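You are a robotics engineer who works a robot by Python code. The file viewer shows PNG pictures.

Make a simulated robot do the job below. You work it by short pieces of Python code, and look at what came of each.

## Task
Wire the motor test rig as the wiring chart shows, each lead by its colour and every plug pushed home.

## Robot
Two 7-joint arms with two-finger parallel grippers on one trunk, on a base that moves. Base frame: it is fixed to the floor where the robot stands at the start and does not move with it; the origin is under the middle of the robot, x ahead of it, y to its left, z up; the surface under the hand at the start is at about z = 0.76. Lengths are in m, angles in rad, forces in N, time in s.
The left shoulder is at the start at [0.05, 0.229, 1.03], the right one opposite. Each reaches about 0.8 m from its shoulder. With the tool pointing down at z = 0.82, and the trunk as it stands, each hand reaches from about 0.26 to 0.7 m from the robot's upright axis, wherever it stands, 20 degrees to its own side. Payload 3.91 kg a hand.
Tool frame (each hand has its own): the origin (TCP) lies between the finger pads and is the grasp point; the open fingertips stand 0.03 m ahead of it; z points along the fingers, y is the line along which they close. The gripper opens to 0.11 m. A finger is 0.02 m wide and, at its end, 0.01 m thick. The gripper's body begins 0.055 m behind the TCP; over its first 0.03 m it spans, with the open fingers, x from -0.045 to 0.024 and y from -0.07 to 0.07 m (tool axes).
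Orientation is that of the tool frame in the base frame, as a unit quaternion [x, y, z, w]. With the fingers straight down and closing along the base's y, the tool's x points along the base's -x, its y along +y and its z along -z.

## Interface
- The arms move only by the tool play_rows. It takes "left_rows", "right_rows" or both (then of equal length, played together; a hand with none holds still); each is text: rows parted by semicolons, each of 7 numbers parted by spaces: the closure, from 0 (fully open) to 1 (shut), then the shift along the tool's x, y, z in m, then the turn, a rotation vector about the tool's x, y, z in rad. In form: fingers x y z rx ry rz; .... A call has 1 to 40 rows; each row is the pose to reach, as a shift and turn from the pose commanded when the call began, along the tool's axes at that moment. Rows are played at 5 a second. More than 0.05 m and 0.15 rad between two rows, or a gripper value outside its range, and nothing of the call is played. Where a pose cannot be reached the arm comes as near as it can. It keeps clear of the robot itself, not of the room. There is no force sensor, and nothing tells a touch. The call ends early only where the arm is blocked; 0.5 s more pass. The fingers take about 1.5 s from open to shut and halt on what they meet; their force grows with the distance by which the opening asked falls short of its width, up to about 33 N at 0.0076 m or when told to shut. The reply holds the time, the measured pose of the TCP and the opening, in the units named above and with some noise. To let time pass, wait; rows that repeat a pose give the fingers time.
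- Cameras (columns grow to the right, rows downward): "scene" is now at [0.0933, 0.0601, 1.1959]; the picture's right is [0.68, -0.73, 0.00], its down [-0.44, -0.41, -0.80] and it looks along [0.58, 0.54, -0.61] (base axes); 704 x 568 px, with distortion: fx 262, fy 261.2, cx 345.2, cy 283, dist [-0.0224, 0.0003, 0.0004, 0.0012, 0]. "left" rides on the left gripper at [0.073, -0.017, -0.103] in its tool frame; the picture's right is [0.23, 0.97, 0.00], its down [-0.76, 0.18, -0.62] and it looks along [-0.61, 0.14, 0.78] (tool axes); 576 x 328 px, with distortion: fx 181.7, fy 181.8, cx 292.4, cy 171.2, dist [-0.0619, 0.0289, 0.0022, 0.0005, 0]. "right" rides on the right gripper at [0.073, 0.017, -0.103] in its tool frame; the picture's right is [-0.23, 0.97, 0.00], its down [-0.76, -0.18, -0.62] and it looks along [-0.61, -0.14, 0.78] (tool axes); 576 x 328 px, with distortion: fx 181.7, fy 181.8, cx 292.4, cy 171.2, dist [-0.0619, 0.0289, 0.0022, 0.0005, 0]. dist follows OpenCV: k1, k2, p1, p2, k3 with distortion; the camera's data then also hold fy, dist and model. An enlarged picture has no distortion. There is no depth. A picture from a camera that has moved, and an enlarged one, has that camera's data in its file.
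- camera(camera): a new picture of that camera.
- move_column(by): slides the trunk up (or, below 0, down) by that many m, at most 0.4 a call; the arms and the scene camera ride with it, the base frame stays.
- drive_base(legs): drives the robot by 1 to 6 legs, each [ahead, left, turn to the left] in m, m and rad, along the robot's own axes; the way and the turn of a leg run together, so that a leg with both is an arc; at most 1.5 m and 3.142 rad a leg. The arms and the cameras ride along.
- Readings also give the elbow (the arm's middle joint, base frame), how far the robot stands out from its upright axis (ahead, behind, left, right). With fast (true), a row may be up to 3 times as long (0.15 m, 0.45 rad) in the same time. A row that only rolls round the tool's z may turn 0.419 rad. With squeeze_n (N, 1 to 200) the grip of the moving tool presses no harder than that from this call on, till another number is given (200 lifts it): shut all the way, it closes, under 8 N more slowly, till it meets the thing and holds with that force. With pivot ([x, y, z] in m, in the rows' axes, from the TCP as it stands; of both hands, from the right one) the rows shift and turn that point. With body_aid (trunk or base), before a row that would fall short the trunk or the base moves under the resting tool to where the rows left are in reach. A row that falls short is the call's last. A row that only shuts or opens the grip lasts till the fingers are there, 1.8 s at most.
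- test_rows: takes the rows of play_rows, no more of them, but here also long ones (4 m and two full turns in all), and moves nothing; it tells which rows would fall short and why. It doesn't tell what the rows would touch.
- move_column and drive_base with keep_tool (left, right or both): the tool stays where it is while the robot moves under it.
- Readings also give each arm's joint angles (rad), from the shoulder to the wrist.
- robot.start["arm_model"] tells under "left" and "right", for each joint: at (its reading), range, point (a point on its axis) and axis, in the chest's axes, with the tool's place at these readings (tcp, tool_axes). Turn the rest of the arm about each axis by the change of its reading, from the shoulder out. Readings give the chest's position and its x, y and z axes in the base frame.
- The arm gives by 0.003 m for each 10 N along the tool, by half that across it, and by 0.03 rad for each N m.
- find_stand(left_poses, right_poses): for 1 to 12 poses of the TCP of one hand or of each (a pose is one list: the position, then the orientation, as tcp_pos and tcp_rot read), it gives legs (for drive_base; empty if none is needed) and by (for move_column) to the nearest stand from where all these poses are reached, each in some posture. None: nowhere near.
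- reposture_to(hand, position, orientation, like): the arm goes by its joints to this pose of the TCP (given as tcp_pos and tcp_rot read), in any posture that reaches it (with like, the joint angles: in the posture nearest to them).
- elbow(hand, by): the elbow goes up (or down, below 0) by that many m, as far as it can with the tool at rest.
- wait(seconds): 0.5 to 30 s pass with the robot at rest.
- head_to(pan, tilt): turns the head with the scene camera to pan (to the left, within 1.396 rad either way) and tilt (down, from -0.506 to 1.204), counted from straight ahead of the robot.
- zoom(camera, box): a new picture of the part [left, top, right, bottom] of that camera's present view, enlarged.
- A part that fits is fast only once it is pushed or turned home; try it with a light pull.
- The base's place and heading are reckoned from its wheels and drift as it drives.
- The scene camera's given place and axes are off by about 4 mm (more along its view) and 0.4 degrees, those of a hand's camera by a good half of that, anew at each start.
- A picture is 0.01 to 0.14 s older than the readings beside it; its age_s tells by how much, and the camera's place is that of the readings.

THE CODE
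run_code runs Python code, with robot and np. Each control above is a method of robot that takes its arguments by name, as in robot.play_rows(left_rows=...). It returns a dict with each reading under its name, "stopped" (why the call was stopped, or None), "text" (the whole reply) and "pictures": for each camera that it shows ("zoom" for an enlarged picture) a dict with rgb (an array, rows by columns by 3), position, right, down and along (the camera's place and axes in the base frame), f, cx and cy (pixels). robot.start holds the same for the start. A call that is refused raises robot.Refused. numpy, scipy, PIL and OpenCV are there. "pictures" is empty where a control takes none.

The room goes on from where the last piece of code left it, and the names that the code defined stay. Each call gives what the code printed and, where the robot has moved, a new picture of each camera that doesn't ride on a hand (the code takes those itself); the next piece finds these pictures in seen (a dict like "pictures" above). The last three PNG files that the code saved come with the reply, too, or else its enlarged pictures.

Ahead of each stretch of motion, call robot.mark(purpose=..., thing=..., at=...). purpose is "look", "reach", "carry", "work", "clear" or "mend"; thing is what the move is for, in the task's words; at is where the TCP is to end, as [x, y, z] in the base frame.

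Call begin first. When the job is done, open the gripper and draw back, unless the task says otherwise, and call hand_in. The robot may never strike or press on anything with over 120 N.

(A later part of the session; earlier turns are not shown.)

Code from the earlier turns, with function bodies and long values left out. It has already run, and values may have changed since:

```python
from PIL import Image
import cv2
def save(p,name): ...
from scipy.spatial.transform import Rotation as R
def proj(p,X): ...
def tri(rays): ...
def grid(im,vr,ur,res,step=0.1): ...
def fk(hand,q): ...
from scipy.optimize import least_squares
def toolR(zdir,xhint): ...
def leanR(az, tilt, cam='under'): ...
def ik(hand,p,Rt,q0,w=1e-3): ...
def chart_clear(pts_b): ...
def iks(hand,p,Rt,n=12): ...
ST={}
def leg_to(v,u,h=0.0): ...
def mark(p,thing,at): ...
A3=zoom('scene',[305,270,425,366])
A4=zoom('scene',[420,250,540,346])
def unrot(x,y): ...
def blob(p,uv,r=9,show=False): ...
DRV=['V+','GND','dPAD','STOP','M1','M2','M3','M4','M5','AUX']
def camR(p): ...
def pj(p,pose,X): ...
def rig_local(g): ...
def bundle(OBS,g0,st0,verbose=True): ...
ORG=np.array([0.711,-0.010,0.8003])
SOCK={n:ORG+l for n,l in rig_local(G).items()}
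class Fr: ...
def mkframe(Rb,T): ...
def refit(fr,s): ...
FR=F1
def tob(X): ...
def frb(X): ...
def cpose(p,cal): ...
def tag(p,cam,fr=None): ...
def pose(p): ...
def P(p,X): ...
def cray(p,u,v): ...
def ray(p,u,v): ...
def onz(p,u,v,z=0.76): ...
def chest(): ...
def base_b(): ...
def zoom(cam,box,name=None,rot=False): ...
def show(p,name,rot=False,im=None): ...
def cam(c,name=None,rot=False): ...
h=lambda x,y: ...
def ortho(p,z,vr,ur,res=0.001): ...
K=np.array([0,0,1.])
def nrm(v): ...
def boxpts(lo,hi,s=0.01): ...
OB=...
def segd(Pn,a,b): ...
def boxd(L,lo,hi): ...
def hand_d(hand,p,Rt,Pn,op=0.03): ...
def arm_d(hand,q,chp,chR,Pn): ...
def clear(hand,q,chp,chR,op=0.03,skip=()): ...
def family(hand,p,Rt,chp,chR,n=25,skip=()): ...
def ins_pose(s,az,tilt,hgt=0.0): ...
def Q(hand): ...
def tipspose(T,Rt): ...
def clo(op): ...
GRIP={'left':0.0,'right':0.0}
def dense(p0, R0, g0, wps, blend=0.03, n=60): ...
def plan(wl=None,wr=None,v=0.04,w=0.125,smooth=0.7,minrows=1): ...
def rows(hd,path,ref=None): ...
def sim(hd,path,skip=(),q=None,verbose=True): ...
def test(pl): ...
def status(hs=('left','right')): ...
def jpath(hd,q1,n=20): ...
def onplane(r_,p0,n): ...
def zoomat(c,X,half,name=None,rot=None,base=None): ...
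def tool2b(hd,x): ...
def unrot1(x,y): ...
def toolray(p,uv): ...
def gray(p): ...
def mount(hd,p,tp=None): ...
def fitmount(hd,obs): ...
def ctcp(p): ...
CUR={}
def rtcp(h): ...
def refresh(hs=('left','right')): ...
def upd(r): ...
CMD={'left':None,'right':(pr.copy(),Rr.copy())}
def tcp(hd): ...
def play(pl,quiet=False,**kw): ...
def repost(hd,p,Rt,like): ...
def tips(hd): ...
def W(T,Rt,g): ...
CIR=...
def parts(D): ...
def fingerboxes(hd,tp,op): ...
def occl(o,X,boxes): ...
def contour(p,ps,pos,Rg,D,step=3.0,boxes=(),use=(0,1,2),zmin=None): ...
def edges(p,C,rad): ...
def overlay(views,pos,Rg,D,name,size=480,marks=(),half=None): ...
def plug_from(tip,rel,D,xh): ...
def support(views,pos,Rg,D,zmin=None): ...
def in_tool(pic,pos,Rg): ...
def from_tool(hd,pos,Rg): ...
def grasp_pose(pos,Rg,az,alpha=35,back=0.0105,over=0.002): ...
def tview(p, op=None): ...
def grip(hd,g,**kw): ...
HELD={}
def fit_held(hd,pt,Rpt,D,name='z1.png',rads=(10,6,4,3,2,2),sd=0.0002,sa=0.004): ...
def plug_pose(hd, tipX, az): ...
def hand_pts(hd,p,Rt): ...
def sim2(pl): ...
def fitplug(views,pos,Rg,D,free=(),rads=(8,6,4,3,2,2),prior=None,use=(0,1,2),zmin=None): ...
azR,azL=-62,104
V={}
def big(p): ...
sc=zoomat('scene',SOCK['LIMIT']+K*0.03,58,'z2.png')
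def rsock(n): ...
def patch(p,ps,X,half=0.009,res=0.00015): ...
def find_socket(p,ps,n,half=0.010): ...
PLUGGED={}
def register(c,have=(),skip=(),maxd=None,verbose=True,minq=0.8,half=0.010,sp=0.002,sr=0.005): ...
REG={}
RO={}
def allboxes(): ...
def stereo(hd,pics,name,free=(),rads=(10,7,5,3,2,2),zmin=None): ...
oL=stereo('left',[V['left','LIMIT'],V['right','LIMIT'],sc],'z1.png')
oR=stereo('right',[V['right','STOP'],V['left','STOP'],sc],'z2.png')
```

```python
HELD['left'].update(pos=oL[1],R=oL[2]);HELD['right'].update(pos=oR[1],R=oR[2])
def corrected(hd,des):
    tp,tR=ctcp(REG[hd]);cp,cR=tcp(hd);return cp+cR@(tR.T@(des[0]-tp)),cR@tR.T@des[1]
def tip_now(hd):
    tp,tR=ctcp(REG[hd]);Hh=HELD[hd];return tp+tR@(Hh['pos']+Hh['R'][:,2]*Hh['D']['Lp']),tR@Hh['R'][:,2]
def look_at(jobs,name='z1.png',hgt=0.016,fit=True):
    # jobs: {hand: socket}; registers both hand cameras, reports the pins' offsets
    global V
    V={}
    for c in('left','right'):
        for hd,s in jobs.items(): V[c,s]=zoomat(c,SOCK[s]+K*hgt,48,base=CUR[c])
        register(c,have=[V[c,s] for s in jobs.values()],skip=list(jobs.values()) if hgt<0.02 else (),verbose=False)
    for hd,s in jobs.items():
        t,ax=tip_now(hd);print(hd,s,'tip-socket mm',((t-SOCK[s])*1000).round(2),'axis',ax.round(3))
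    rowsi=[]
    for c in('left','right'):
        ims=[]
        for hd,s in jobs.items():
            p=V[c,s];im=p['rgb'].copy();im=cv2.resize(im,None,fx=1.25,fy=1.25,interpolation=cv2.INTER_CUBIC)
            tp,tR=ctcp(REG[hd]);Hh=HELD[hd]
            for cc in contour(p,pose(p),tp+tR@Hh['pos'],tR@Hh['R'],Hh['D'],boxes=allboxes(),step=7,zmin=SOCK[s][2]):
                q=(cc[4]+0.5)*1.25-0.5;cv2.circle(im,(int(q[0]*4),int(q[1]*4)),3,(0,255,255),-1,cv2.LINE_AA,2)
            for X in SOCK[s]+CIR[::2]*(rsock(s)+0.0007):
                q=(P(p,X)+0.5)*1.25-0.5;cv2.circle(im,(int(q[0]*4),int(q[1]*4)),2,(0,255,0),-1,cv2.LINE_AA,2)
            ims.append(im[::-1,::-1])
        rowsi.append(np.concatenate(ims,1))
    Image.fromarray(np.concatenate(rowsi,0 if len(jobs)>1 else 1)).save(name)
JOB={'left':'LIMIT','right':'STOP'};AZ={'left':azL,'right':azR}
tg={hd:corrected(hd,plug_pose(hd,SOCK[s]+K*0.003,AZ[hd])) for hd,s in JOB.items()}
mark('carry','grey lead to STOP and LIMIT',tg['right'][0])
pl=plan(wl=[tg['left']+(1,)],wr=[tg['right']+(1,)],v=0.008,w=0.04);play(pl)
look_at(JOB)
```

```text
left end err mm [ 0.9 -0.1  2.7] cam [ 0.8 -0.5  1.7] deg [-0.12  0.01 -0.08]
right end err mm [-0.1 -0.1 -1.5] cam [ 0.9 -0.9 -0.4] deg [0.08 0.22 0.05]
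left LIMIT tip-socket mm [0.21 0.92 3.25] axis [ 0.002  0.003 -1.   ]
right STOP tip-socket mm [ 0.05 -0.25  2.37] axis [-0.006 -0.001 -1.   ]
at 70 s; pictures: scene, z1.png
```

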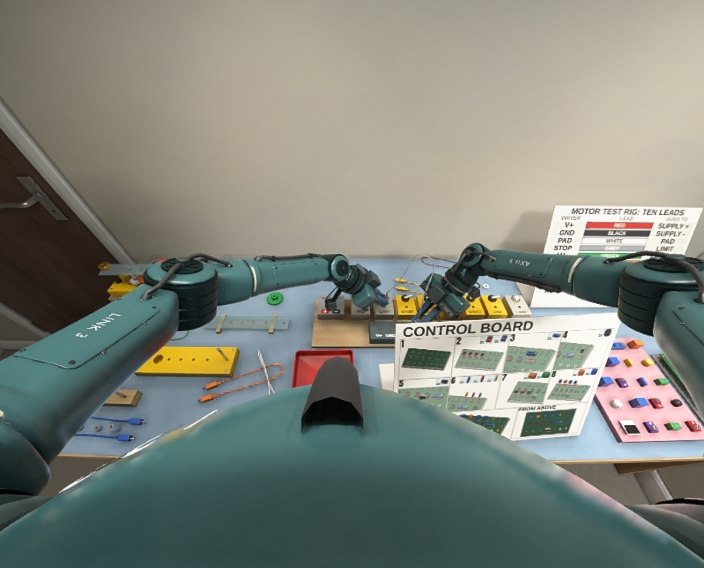

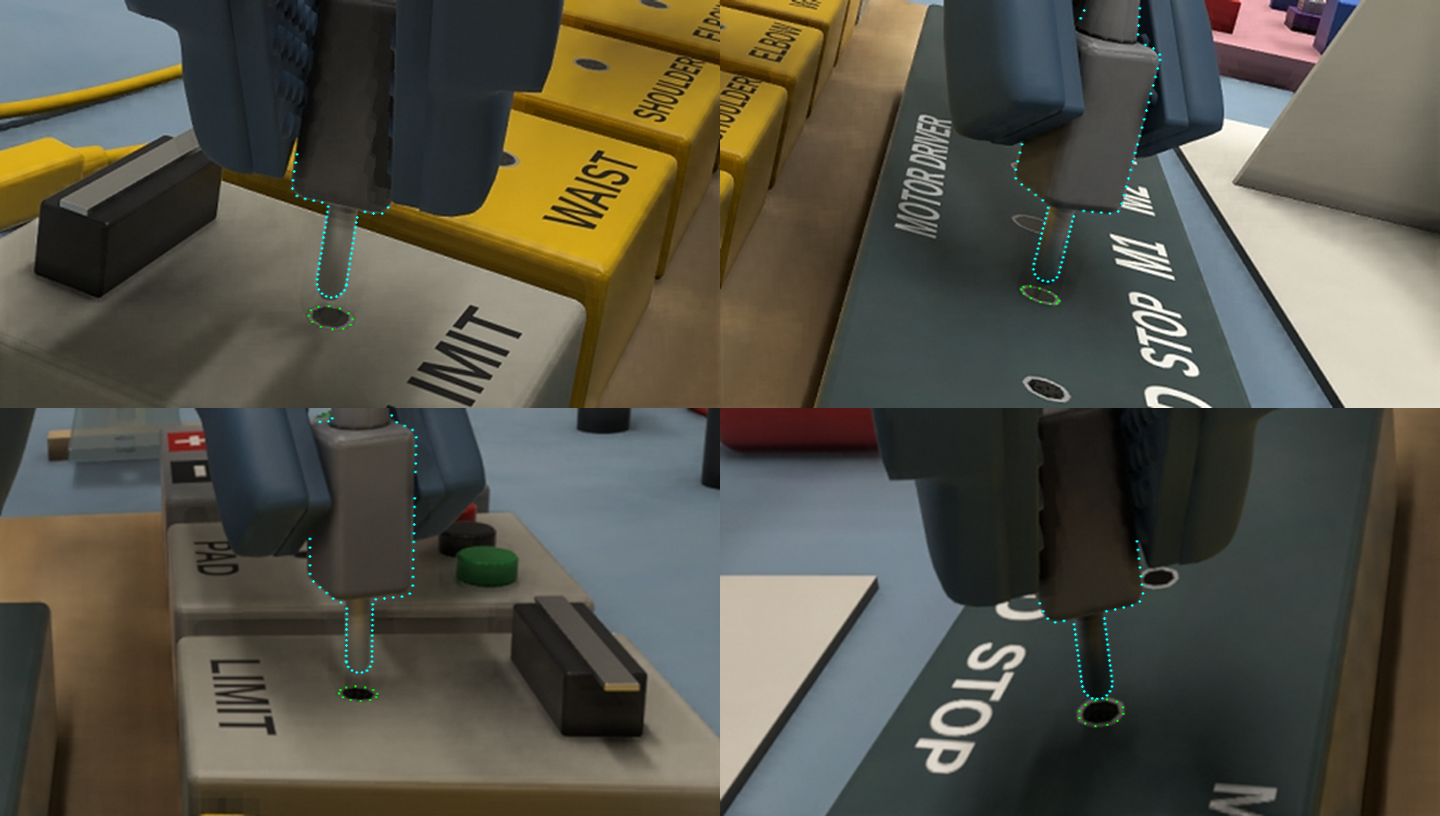

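```python
def descend(JOB,depths,correct=True):
    pl={}
    for hd,s in JOB.items():
        t,ax=tip_now(hd);p0,R0=tcp(hd);dxy=(SOCK[s]-t)*np.array([1,1,0])*(1 if correct else 0);h0=t[2]-SOCK[s][2]
        pl[hd]=[(p0+dxy+K*((min(h0,0.002) if d_ is None else -d_)-h0),R0,GRIP[hd]) for d_ in depths]
    return pl
pl=descend(JOB,[None,None,0.001,0.004,0.007])
mark('work','grey lead plugs into STOP and LIMIT',pl['right'][-1][0])
play(pl);look_at(JOB,hgt=0.010)
```

```text
left end err mm [0.4 0.3 3.9] cam [ 0.1 -0.9  5.6] deg [-0.41 -0.04 -0.03]
right end err mm [-0.3 -0.5  1.4] cam [ 0.3 -0.1  2.2] deg [ 0.16  0.04 -0.16]
left LIMIT tip-socket mm [ 0.09 -0.73 -4.81] axis [ 0.    -0.001 -1.   ]
right STOP tip-socket mm [-0.01 -0.42 -4.35] axis [-0.003  0.001 -1.   ]
at 72 s; pictures: scene, z1.png
```

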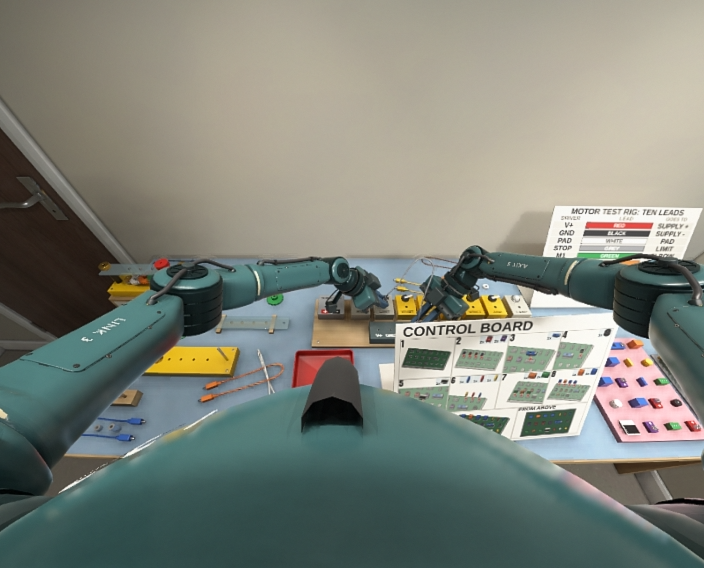

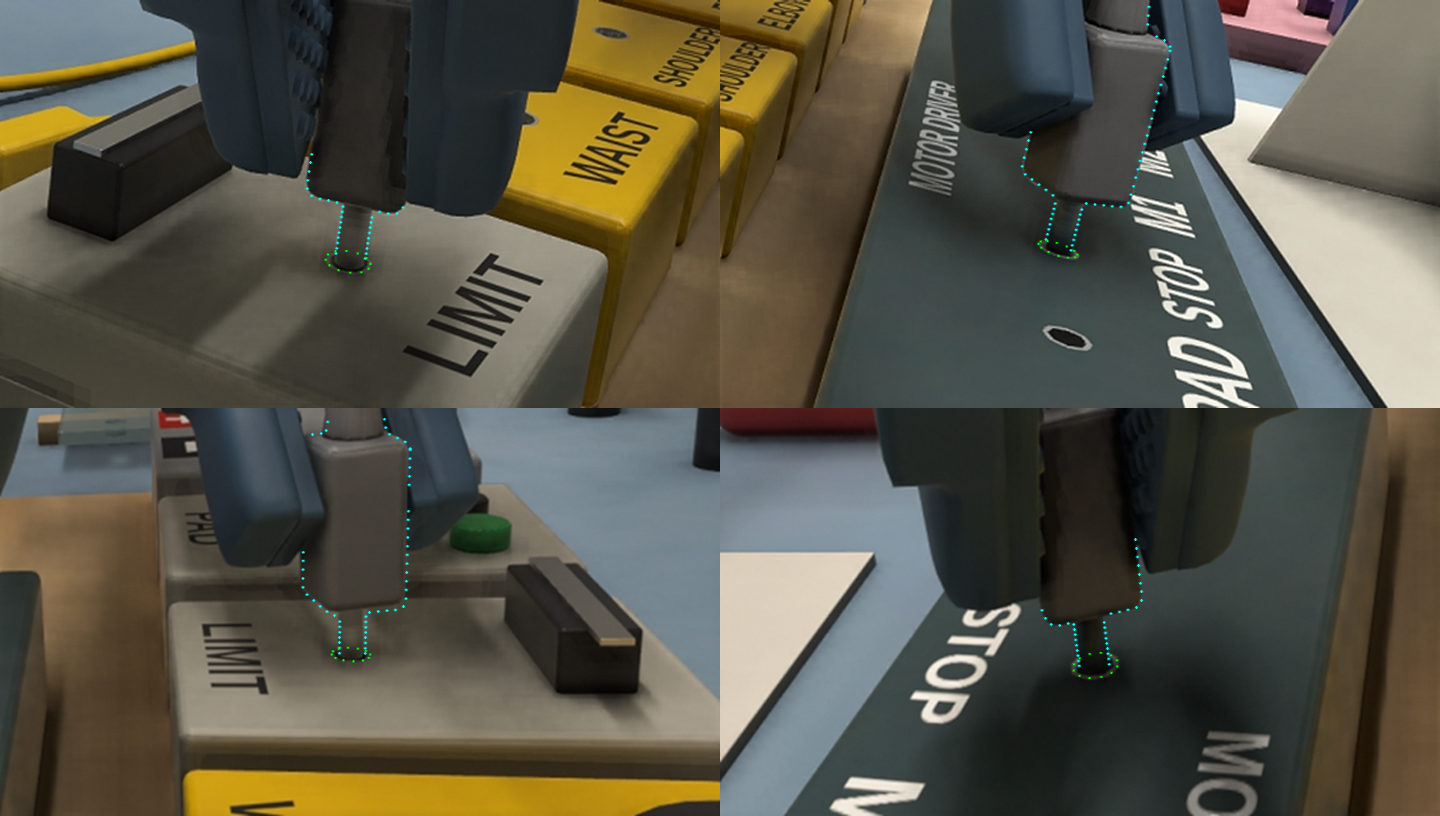

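```python
def shift(hands,steps,g=None):
    pl={}
    for hd in hands:
        p0,R0=tcp(hd);pl[hd]=[(p0+np.asarray(s,float),R0,GRIP[hd] if g is None else g) for s in steps]
    return pl
pl=shift(JOB,[-K*0.003,-K*0.006,-K*0.009,-K*0.011])
mark('work','grey lead plugs into STOP and LIMIT',pl['right'][-1][0])
play(pl);look_at(JOB,hgt=0.008)
```

```text
left end err mm [1.  0.5 6.4] cam [ 1.1 -1.5  6.8] deg [-0.68 -0.22  0.12]
right end err mm [ 0.7 -0.3  3.1] cam [0.4 0.1 3.2] deg [ 0.24  0.12 -0.15]
left LIMIT tip-socket mm [  0.09  -0.67 -13.77] axis [ 0.001 -0.003 -1.   ]
right STOP tip-socket mm [  0.    -0.26 -13.16] axis [-0.004  0.002 -1.   ]
at 73 s; pictures: scene, z1.png
```

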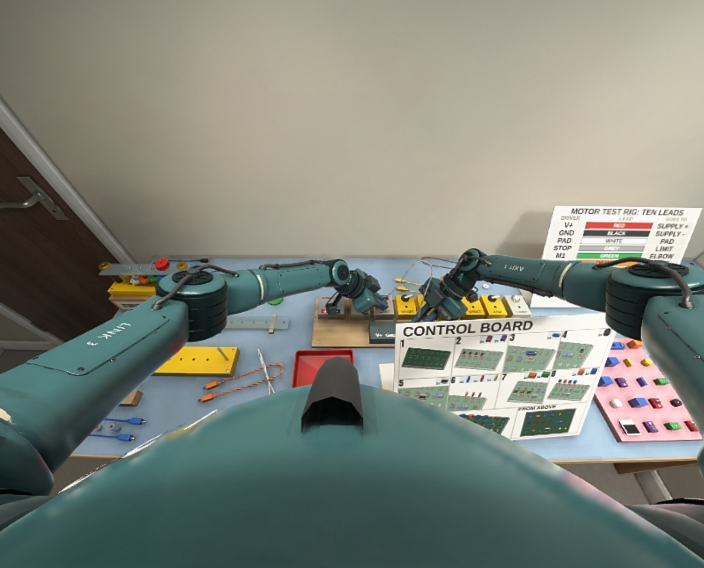

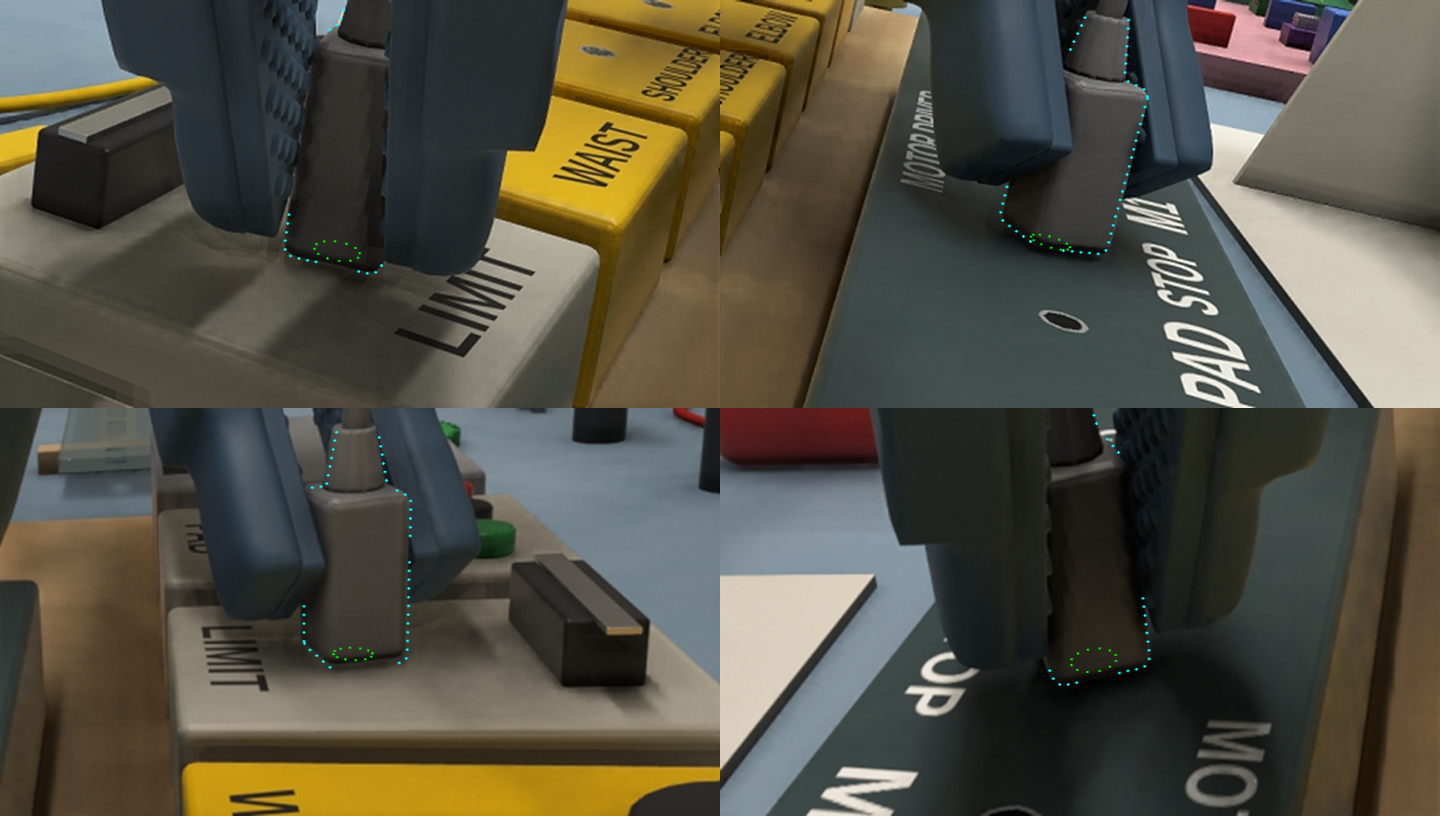

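```python
V0=dict(V)
pl=shift(JOB,[-K*0.0015,-K*0.003])
play(pl);look_at(JOB,hgt=0.008)
def crop(p,X,hw=45,hh=35,f=4):
    c=P(p,X);M=np.array([[-f,0,f*(hw+c[0])],[0,-f,f*(hh+c[1])]],float) if p['cam']!='scene' else np.array([[f,0,f*(hw-c[0])],[0,f,f*(hh-c[1])]],float)
    im=cv2.warpAffine(p['rgb'],M,(2*hw*f,2*hh*f),flags=cv2.INTER_CUBIC);return (255*(im/255.)**0.6).astype(np.uint8)
Image.fromarray(np.concatenate([np.concatenate([crop(W_[c,s],SOCK[s]+K*0.002) for c in('left','right') for s in('LIMIT','STOP')],1) for W_ in(V0,V)],0)).save('z1.png')
```

```text
left end err mm [1.3 0.5 9. ] cam [ 0.8 -0.6  9.6] deg [-0.76 -0.29  0.13]
right end err mm [ 1.  -0.7  7.3] cam [-0.9 -1.   7.3] deg [ 0.42  0.1  -0.07]
left LIMIT tip-socket mm [  0.22  -0.43 -14.01] axis [ 0.006 -0.006 -1.   ]
right STOP tip-socket mm [  0.04  -0.2  -13.73] axis [-0.004  0.004 -1.   ]
at 74 s; pictures: scene, z1.png
```

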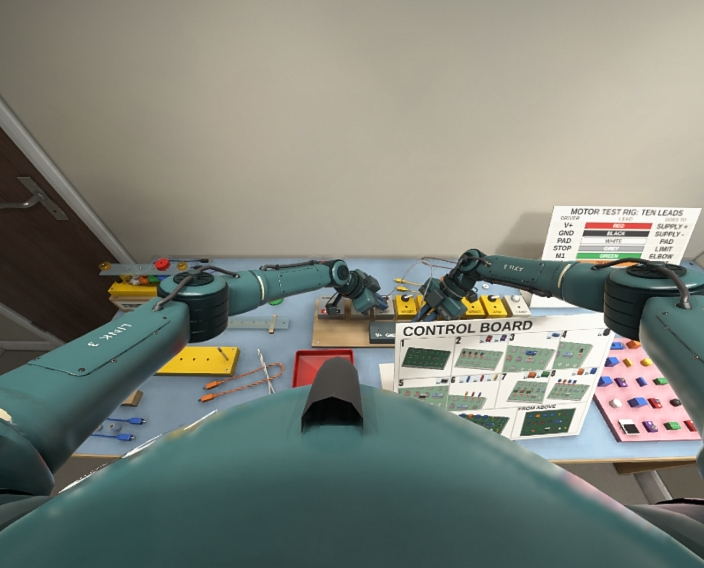

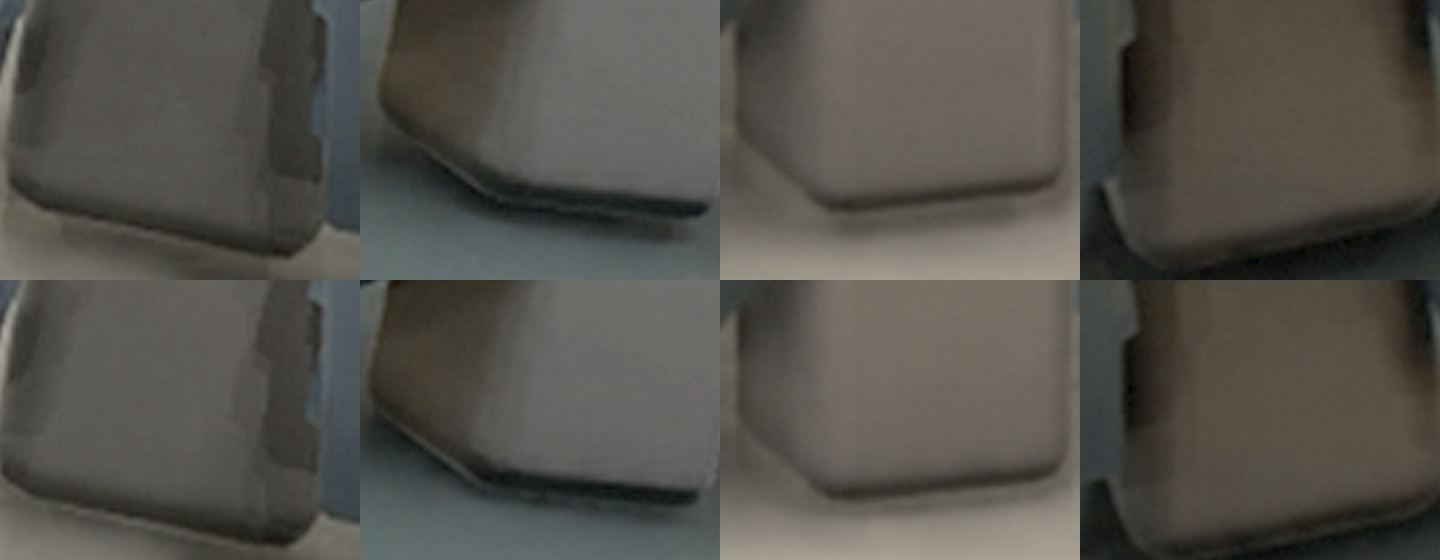

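```python
def seat(hd,s,name=None,D=None):
    tp,tR=ctcp(REG[hd]);Hh=HELD[hd];pos=tp+tR@Hh['pos'];Rg=tR@Hh['R'];bx=allboxes()
    pics=[]
    for c in('left','right'):
        p=zoomat(c,SOCK[s]+K*0.018,48,base=REG[c]);p['pose']=REG[c]['pose'];pics.append(p)
    vw=[(p,pose(p),bx) for p in pics]
    o=fitplug(vw,pos,Rg,Hh['D'],rads=(5,3,2,2),use=(0,2),prior=lambda p,G_:np.r_[(p-SOCK[s])[:2]/0.0002,G_[:2,2]/0.01])
    print(s,'front face - socket mm',((o[0]-SOCK[s])*1000).round(2),'axis',o[1][:,2].round(3))
    if name: overlay(vw,*o[:3],name)
    return o
for hd,s in JOB.items(): seat(hd,s)
pl=shift(JOB,[K*0.003,K*0.006,K*0.0088])
mark('work','grey lead, light pull',pl['right'][-1][0])
play(pl);look_at(JOB,hgt=0.008)
for hd,s in JOB.items(): seat(hd,s,'z%s.png'%hd)
```

```text
LIMIT front face - socket mm [0.   0.1  0.09] axis [ 0.008  0.009 -1.   ]
STOP front face - socket mm [ 0.   -0.28 -0.11] axis [-0.01   0.004 -1.   ]
left end err mm [1.5 0.2 0.4] cam [ 0.1 -0.6  1. ] deg [-0.37  0.13 -0.04]
right end err mm [ 1.  -0.3 -1.4] cam [ 0.5  0.6 -2. ] deg [-0.2   0.02 -0.19]
left LIMIT tip-socket mm [  0.17  -0.26 -13.96] axis [ 0.002  0.002 -1.   ]
right STOP tip-socket mm [ -0.01  -0.34 -13.73] axis [-0.006 -0.005 -1.   ]
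LIMIT front face - socket mm [ 0.   -0.06  0.07] axis [ 0.005  0.007 -1.   ]
STOP front face - socket mm [ 0.09 -0.28 -0.06] axis [-0.012  0.006 -1.   ]
at 75 s; pictures: scene, z1.png, zleft.png, zright.png
```

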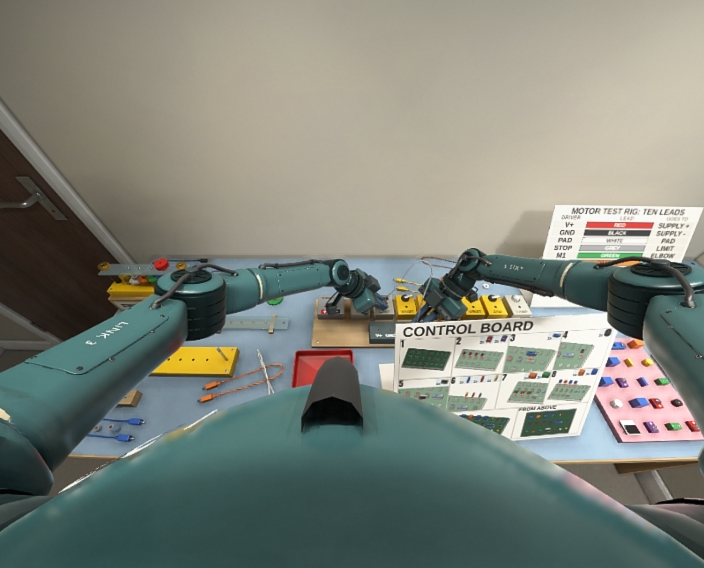

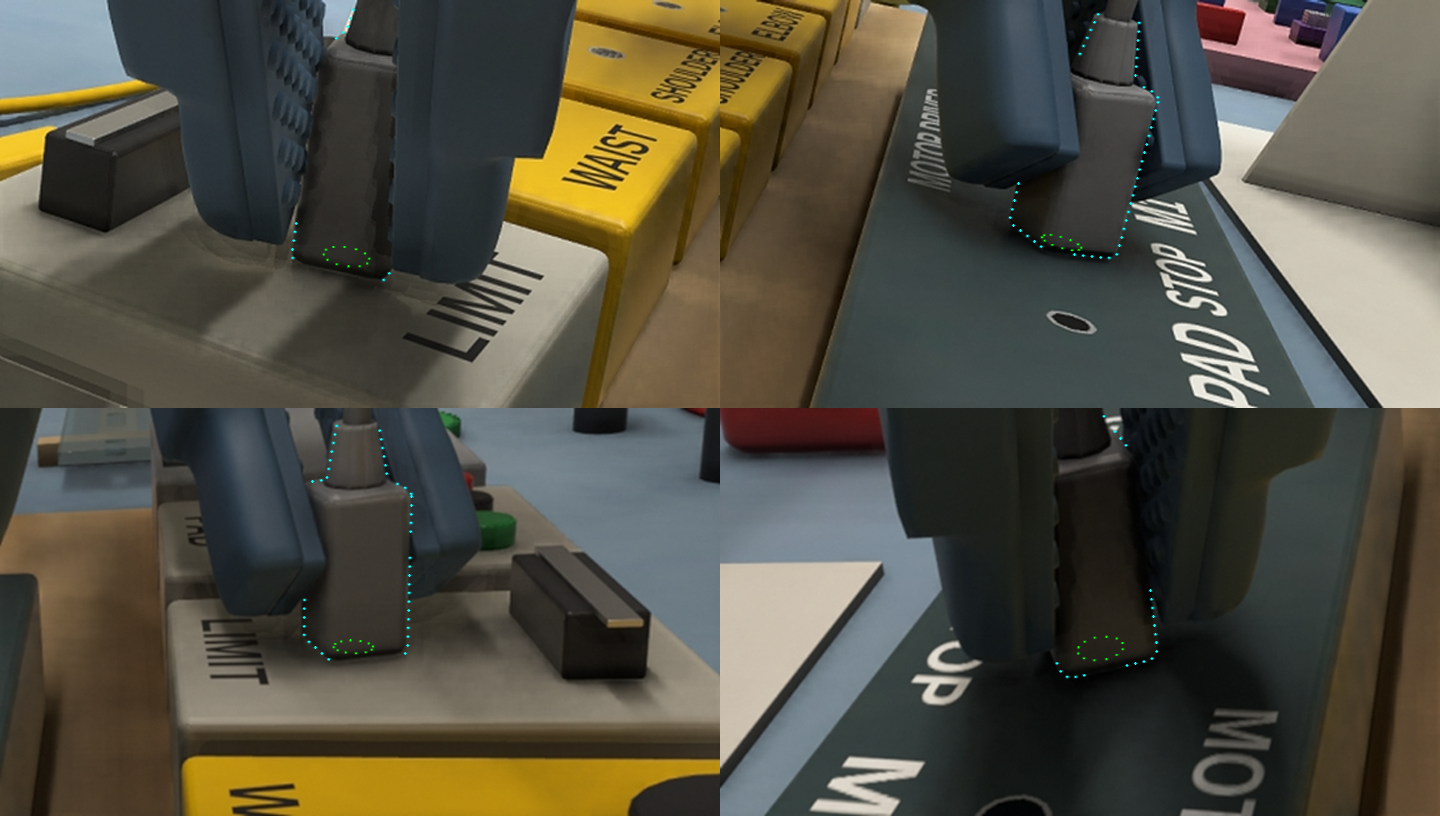

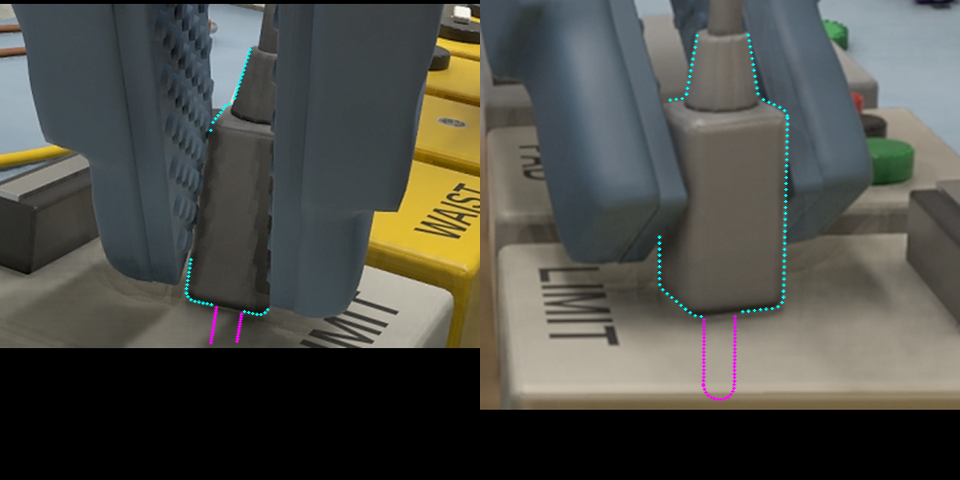

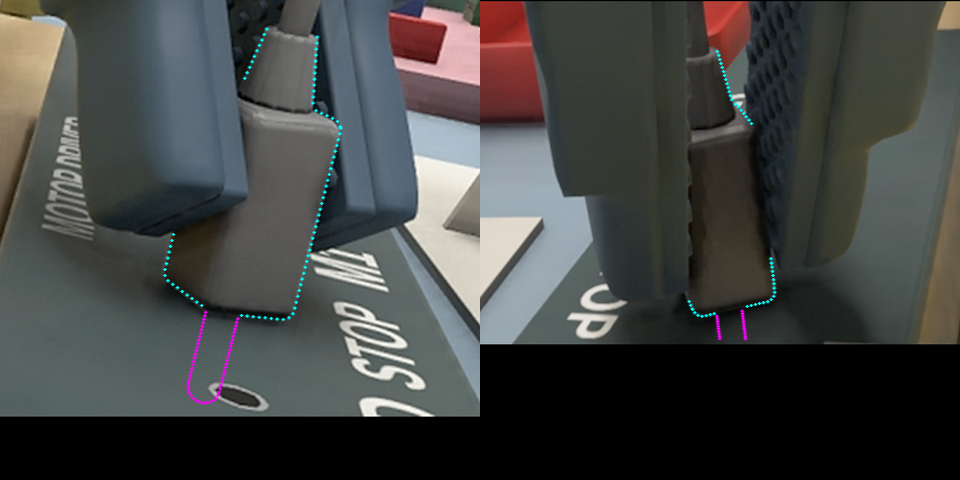

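```python
PLUGGED['STOP']='grey';PLUGGED['LIMIT']='grey'
pl=shift(JOB,[-K*0.0015],g=clo(0.018))
mark('clear','grey lead',tcp('right')[0]+np.array([0.02,-0.04,0.1]))
play(pl,quiet=True);print(ST['left_opening'],ST['right_opening'])
wl=[];wr=[]
for hd,w_ in(('left',wl),('right',wr)):
    p0,R0=tcp(hd);w_.append((p0-0.035*R0[:,2]+K*0.01,R0,clo(0.018)));w_.append((p0-0.085*R0[:,2]+K*0.04,R0,clo(0.028)))
pl=plan(wl=wl,wr=wr,v=0.028);sim2(pl);test(pl);play(pl);status()
a=cam('left','z1.png',True);b=cam('right','z2.png',True);c=zoom('scene',[340,230,480,350],'z3.png')
```

```text
left end err mm [0.2 0.9 3.2] cam [ 0.6 -0.   2.3] deg [-0.39  0.16  0.06]
0.0175 0.0176
left 7 rows; ikerr 0.0000 q end [ 1.38  0.31 -1.9   1.3   1.87 -0.51 -0.57] elbow [0.582 0.386 1.206] [((-0.001, 0), ('knobs', 'finger')), ((0.009, 0), ('devices', 'finger')), ((0.03, 0), ('driver', 'finger')), ((0.049, 0), ('devices', 'cam'))]
right 7 rows; ikerr 0.0000 q end [ 1.41  0.73 -1.87  1.1  -0.85  1.29  1.23] elbow [ 0.529 -0.342  1.223] [((0.014, 0), ('driver', 'finger')), ((0.029, 0), ('chart', 'elb')), ((0.03, 0), ('devices', 'finger')), ((0.034, 0), ('chart', 'fore'))]
hands apart (0.062, 0, 'left', 'finger') grip distance [0.12 0.13 0.14 0.15 0.17 0.18 0.19] max 0.186
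test: every row is in reach
left end err mm [-1.   1.6  1.2] cam [0.3 0.8 1.8] deg [-0.16  0.18  0.4 ]
right end err mm [-1.2 -0.2 -1.3] cam [ 1.   0.7 -0.7] deg [-0.3  -0.08  0.18]
left tips [0.7734 0.0237 0.9147] open 0.0278 q [ 1.4   0.32 -1.92  1.31  1.9  -0.5  -0.58] elbow [0.585 0.385 1.211] [(0.095, 'knobs', 'finger'), (0.11, 'devices', 'finger')]
right tips [ 0.7335 -0.1469  0.9227] open 0.0278 q [ 1.4   0.73 -1.86  1.1  -0.87  1.29  1.24] elbow [ 0.531 -0.343  1.221] [(0.078, 'chart', 'body'), (0.1, 'chart', 'elb')]
t 78.0 chest [0.2394 0.0771 1.2697]
at 78 s; pictures: scene, z1.png, z2.png, z3.png
```

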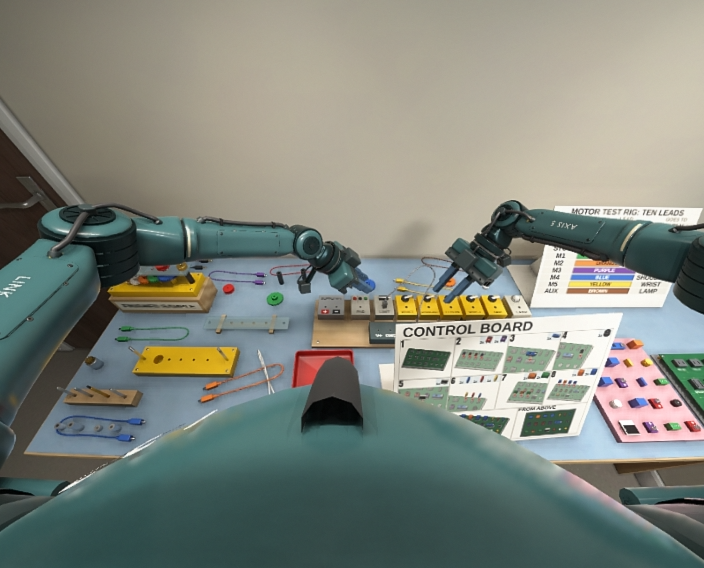

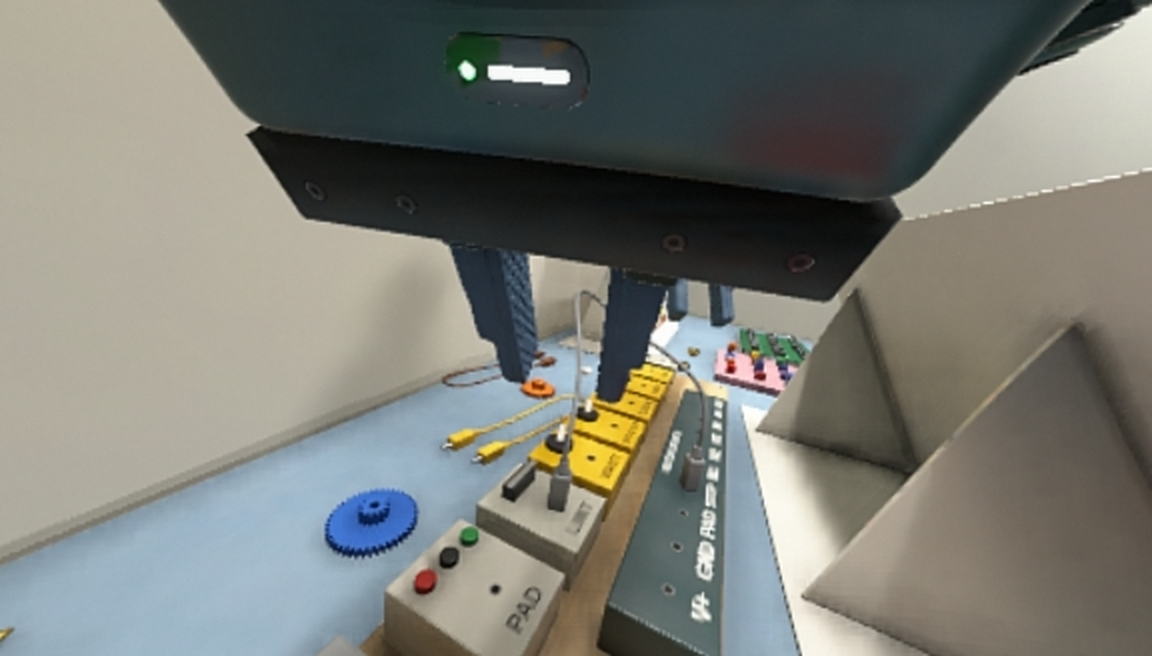

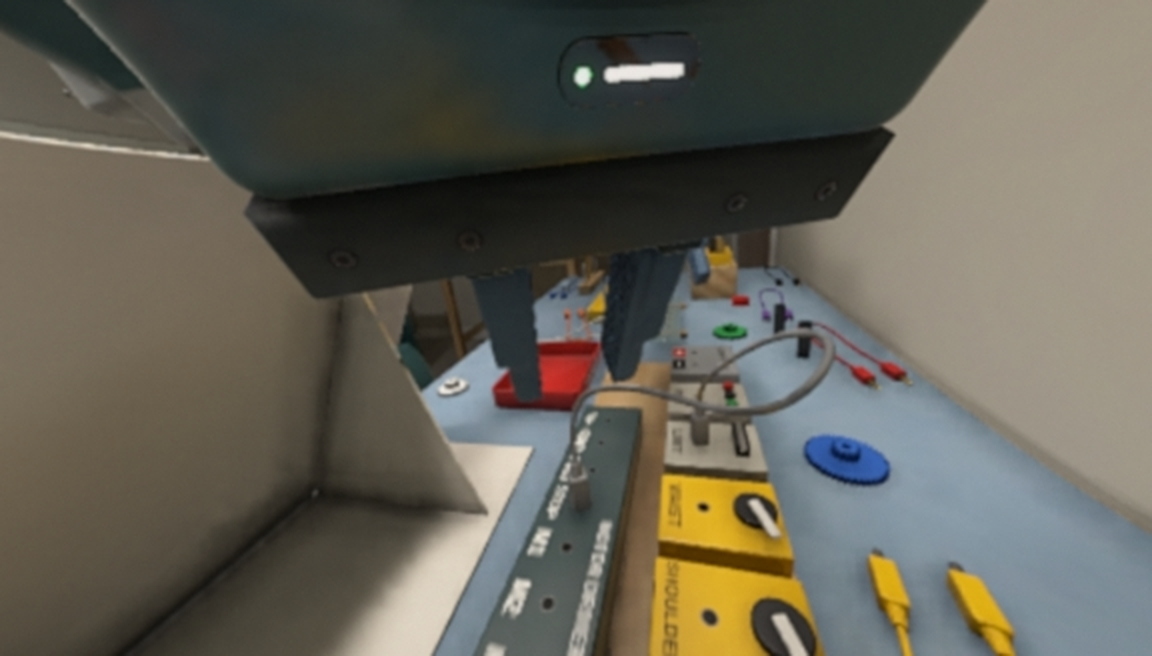

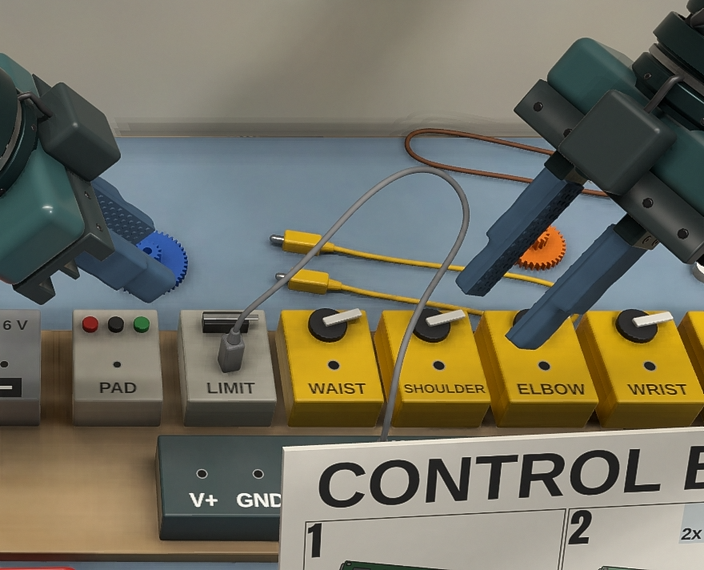

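```python
def longrows(hd,wps): return rows(hd,wps)
Xp=np.array([0.66,0.03,1.10])
for azI in (-90,-60):
  for back in (0.0155,0.019,0.03):
    RF=leanR(azI+180,90);TF=Xp-K*0.001+0.0047*RF[:,2]
    TI,RI=grasp_pose(Xp,toolR(-K,[1,0,0]),azI,35,back,0.001)
    wl=[W(TF,RF,0.9),W(TF,RF,0.9),W(TF,RF,0.9)];wr=[W(TI-0.08*RI[:,2],RI,clo(0.025)),W(TI,RI,clo(0.025)),W(TI,RI,0.9)]
    r=robot.test_rows(left_rows=rows('left',wl),right_rows=rows('right',wr));print(azI,back,r['text'][:400])
pl=plan(wl=wl[:1],wr=wr[:1]);sim2(pl)
```

```text
-90 0.0155 every row is in reach
-90 0.019 every row is in reach
-90 0.03 every row is in reach
-60 0.0155 every row is in reach
-60 0.019 every row is in reach
-60 0.03 every row is in reach
left 10 rows; ikerr 0.0000 q end [ 0.45  0.63 -0.96  2.15  0.44 -0.25  0.3 ] elbow [0.413 0.476 1.041] [((0.084, 7), ('chart', 'finger')), ((0.086, 4), ('chart', 'body')), ((0.099, 0), ('knobs', 'finger')), ((0.114, 0), ('devices', 'finger'))]
right 10 rows; ikerr 0.0000 q end [ 1.9   0.67 -1.73  1.52 -0.73  1.45  1.87] elbow [ 0.532 -0.328  1.35 ] [((0.076, 0), ('chart', 'body')), ((0.096, 3), ('chart', 'finger')), ((0.106, 0), ('chart', 'elb')), ((0.11, 0), ('chart', 'fore'))]
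hands apart (0.085, 5, 'right', 'finger') grip distance [0.18 0.17 0.15 0.14 0.13 0.12 0.11 0.11 0.12 0.12] max 0.181
at 78 s; pictures: scene
```

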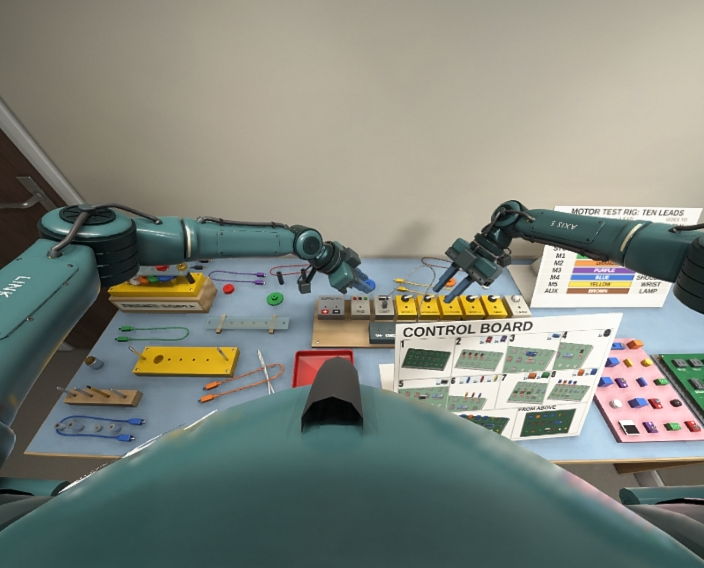

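```python
ps,_=register('scene')
def zs(box):
    p=zoom('scene',box);p['pose']=ps;return p
M1=zs([20,240,240,450]);M2=zs([170,235,340,372])
vr=(0.40,1.06);ur=(0.10,0.82);res=0.0007
a=ortho(M1,0.767,vr,ur,res);b=ortho(M2,0.767,vr,ur,res)
m=np.where(b.sum(2,keepdims=True)>30,b,a)
Image.fromarray(grid(m,vr,ur,res,0.05)).save('o1.png')
vr=(0.82,1.06);ur=(-0.55,0.1);res=0.0005
a=ortho(A3,0.767,vr,ur,res);b=ortho(A4,0.767,vr,ur,res);m=np.where(b.sum(2,keepdims=True)>30,b,a)
Image.fromarray(grid(m,vr,ur,res,0.05)).save('o2.png')
```

```text
scene reg shift mm [ 0.3 -0.1 -0.9] deg [ 0.01  0.   -0.  ] V+(0.94,0.0px) GND(0.95,0.1px) S+(0.97,0.1px) S-(0.97,0.0px) PAD(0.97,0.1px) WAIST(0.97,0.1px) SHOULDER(0.98,0.1px) ELBOW(0.98,0.1px) WRIST(0.98,0.1px) JAW(0.98,0.1px) LAMP(0.99,0.0px)
at 78 s; pictures: o1.png, o2.png
```

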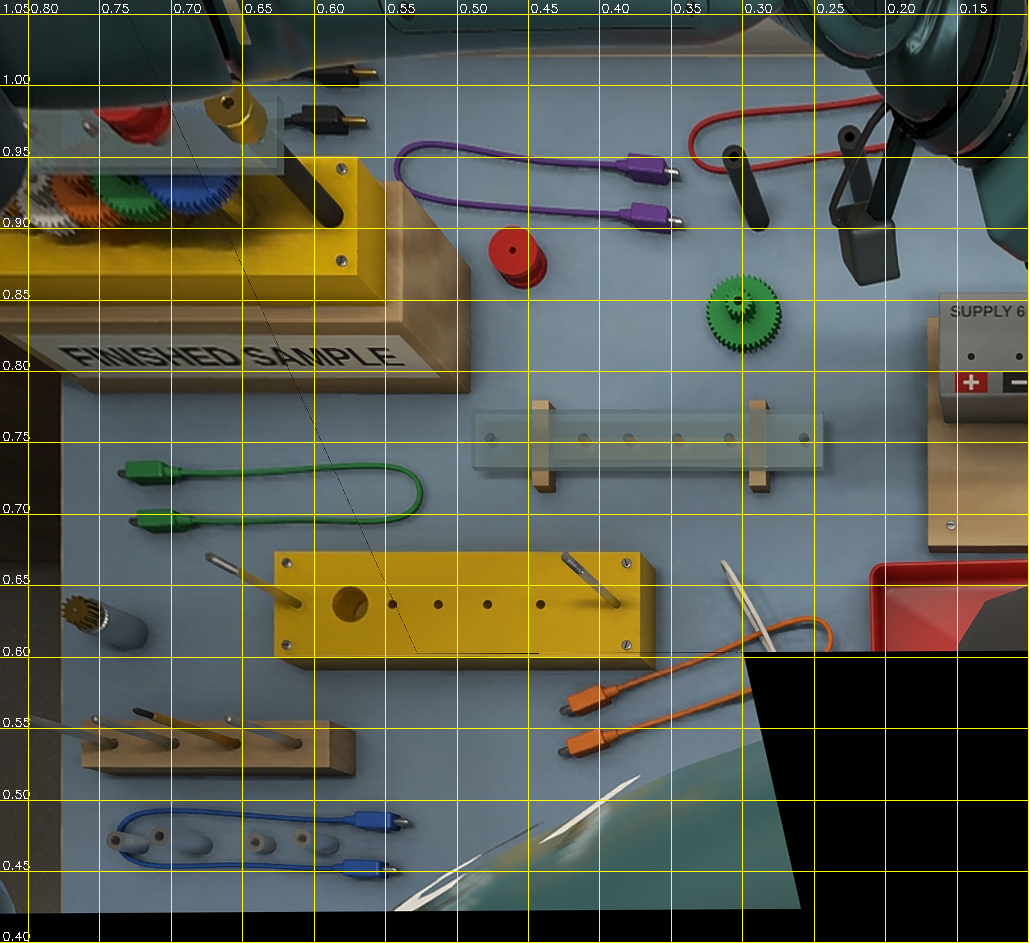

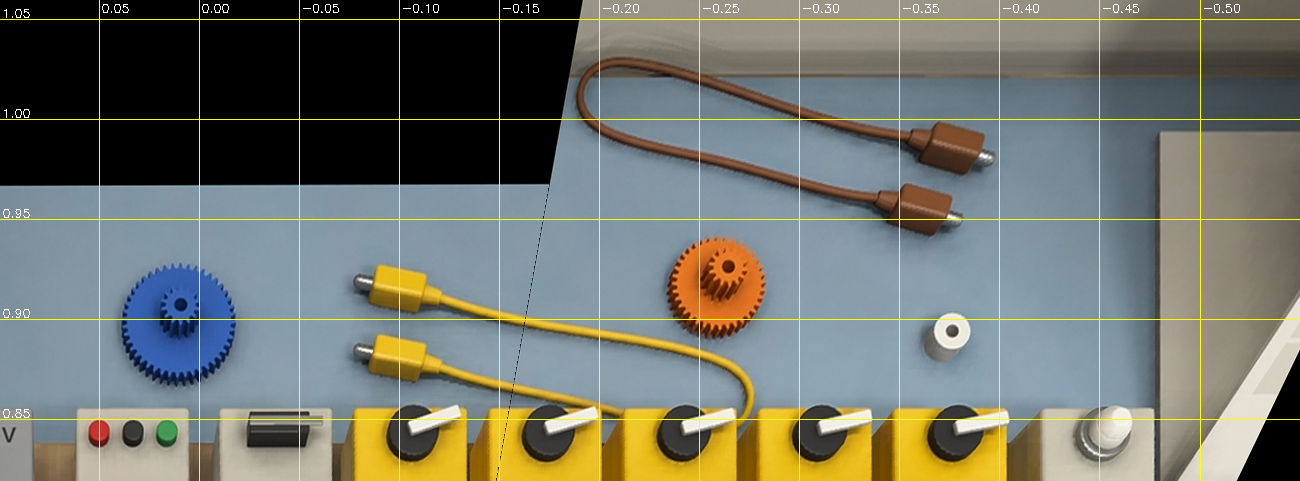

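```python
OB['motor']=boxpts([0.602,0.712,0.76],[0.63,0.74,0.805])
def reframe(verbose=True):
    global FR
    ps0=pose(cam('scene'));ps,obs=register('scene',verbose=False,half=0.02,sp=0.01,sr=0.015)
    if len(obs)<3: print('reframe: only',len(obs),'sockets');return
    # planar fit of the odometry frame
    def f(x):
        Rz=R.from_euler('z',x[2]).as_matrix();pp=(Rz@(ps0[0]-ORG)+ORG+np.array([x[0],x[1],0]),Rz@ps0[1])
        return np.r_[np.ravel([pj(p,pp,SOCK[n])-uv for p,n,uv,q in obs]),x[2]/0.02]
    x=least_squares(f,np.zeros(3),loss='soft_l1',x_scale=0.001).x;Rz=R.from_euler('z',x[2]).as_matrix();t=ORG+np.array([x[0],x[1],0])-Rz@ORG
    FR=mkframe(Rz@FR.R,Rz@FR.T+t)
    for hd in CMD: CMD[hd]=(Rz@CMD[hd][0]+t,Rz@CMD[hd][1])
    refresh()
    if verbose: print('reframe',(x[:2]*1000).round(1),'mm',np.degrees(x[2]).round(2),'deg from',len(obs),'sockets; base',base_b())
def resync():
    for hd in CMD:
        a,b=ctcp(CUR[hd]),rtcp(hd);CMD[hd]=((a[0]+b[0])/2,R.from_matrix([a[1],b[1]]).mean().as_matrix())
def drive(*stands,frame=True):
    b0=base_b();legs=[];b=b0.copy()
    for v,u,h_ in stands:
        d=R.from_euler('z',-b[2]).as_matrix()[:2,:2]@np.array([v-b[0],u-b[1]]);t=h_-b[2]
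        a=d if abs(t)<1e-4 else np.linalg.solve(np.array([[np.sin(t),-(1-np.cos(t))],[1-np.cos(t),np.sin(t)]])/t,d)
        legs.append([float(a[0]),float(a[1]),float(t)]);b=np.array([v,u,h_])
    r=upd(robot.drive_base(legs=legs));resync()
    if frame: reframe()
    return r
def shifted(du=0,dv=0,dz=0): return np.array([dv,du,dz])
RF=leanR(90,0)
pl=plan(wl=[W([0.74,0.17,1.0],leanR(98,25),clo(0.03)),W([0.70,0.52,0.93],RF,clo(0.03))],wr=[W([0.725,-0.10,1.0],leanR(-66,35),clo(0.035)),W([0.67,0.13,1.0],leanR(-75,35),clo(0.04))])
sim2(pl);test(pl)
mark('reach','green lead',[0.70,0.52,0.96]);play(pl,quiet=True)
mark('reach','green lead',[0.70,0.72,0.96]);drive((0.24,0.277,0));status()
g1=zoomat('left',[0.712,0.715,0.767],48,'z1.png');g2=zoomat('scene',[0.712,0.715,0.767],40,'z2.png');g3=zoomat('right',[0.712,0.715,0.767],48,'z3.png')
```

```text
left 15 rows; ikerr 0.0000 q end [ 1.74  1.12 -2.21  1.47  1.7  -1.1  -1.28] elbow [0.437 0.579 1.283] [((0.067, 12), ('sample', 'finger')), ((0.1, 0), ('knobs', 'finger')), ((0.115, 0), ('devices', 'finger')), ((0.115, 14), ('post2', 'finger'))]
right 15 rows; ikerr 0.0000 q end [ 1.63  0.38 -1.93  1.61 -1.03  0.78  2.24] elbow [ 0.585 -0.25   1.28 ] [((0.056, 11), ('chart', 'body')), ((0.075, 9), ('chart', 'finger')), ((0.079, 14), ('chart', 'cam')), ((0.104, 0), ('chart', 'elb'))]
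hands apart (0.145, 0, 'left', 'finger') grip distance [0.19 0.21 0.23 0.25 0.27 0.29 0.3  0.32 0.33 0.34 0.36 0.37 0.39 0.4  0.4 ] max 0.402
test: every row is in reach
reframe [ 0.5 -1. ] mm -0.11 deg from 12 sockets; base [0.2427 0.2856 0.0061]
left tips [0.6997 0.7263 0.9293] open 0.0299 q [ 1.7   1.14 -2.15  1.47  1.69 -1.12 -1.28] elbow [0.434 0.783 1.275] [(0.067, 'sample', 'finger'), (0.114, 'sample', 'body')]
right tips [0.6726 0.3353 1.0006] open 0.0399 q [ 1.65  0.38 -1.96  1.61 -1.    0.76  2.22] elbow [ 0.589 -0.043  1.287] [(0.158, 'post1', 'finger'), (0.177, 'chart', 'elb')]
t 84.5 chest [0.2403 0.2833 1.2686]
at 84 s; pictures: scene, z1.png, z2.png, z3.png
```

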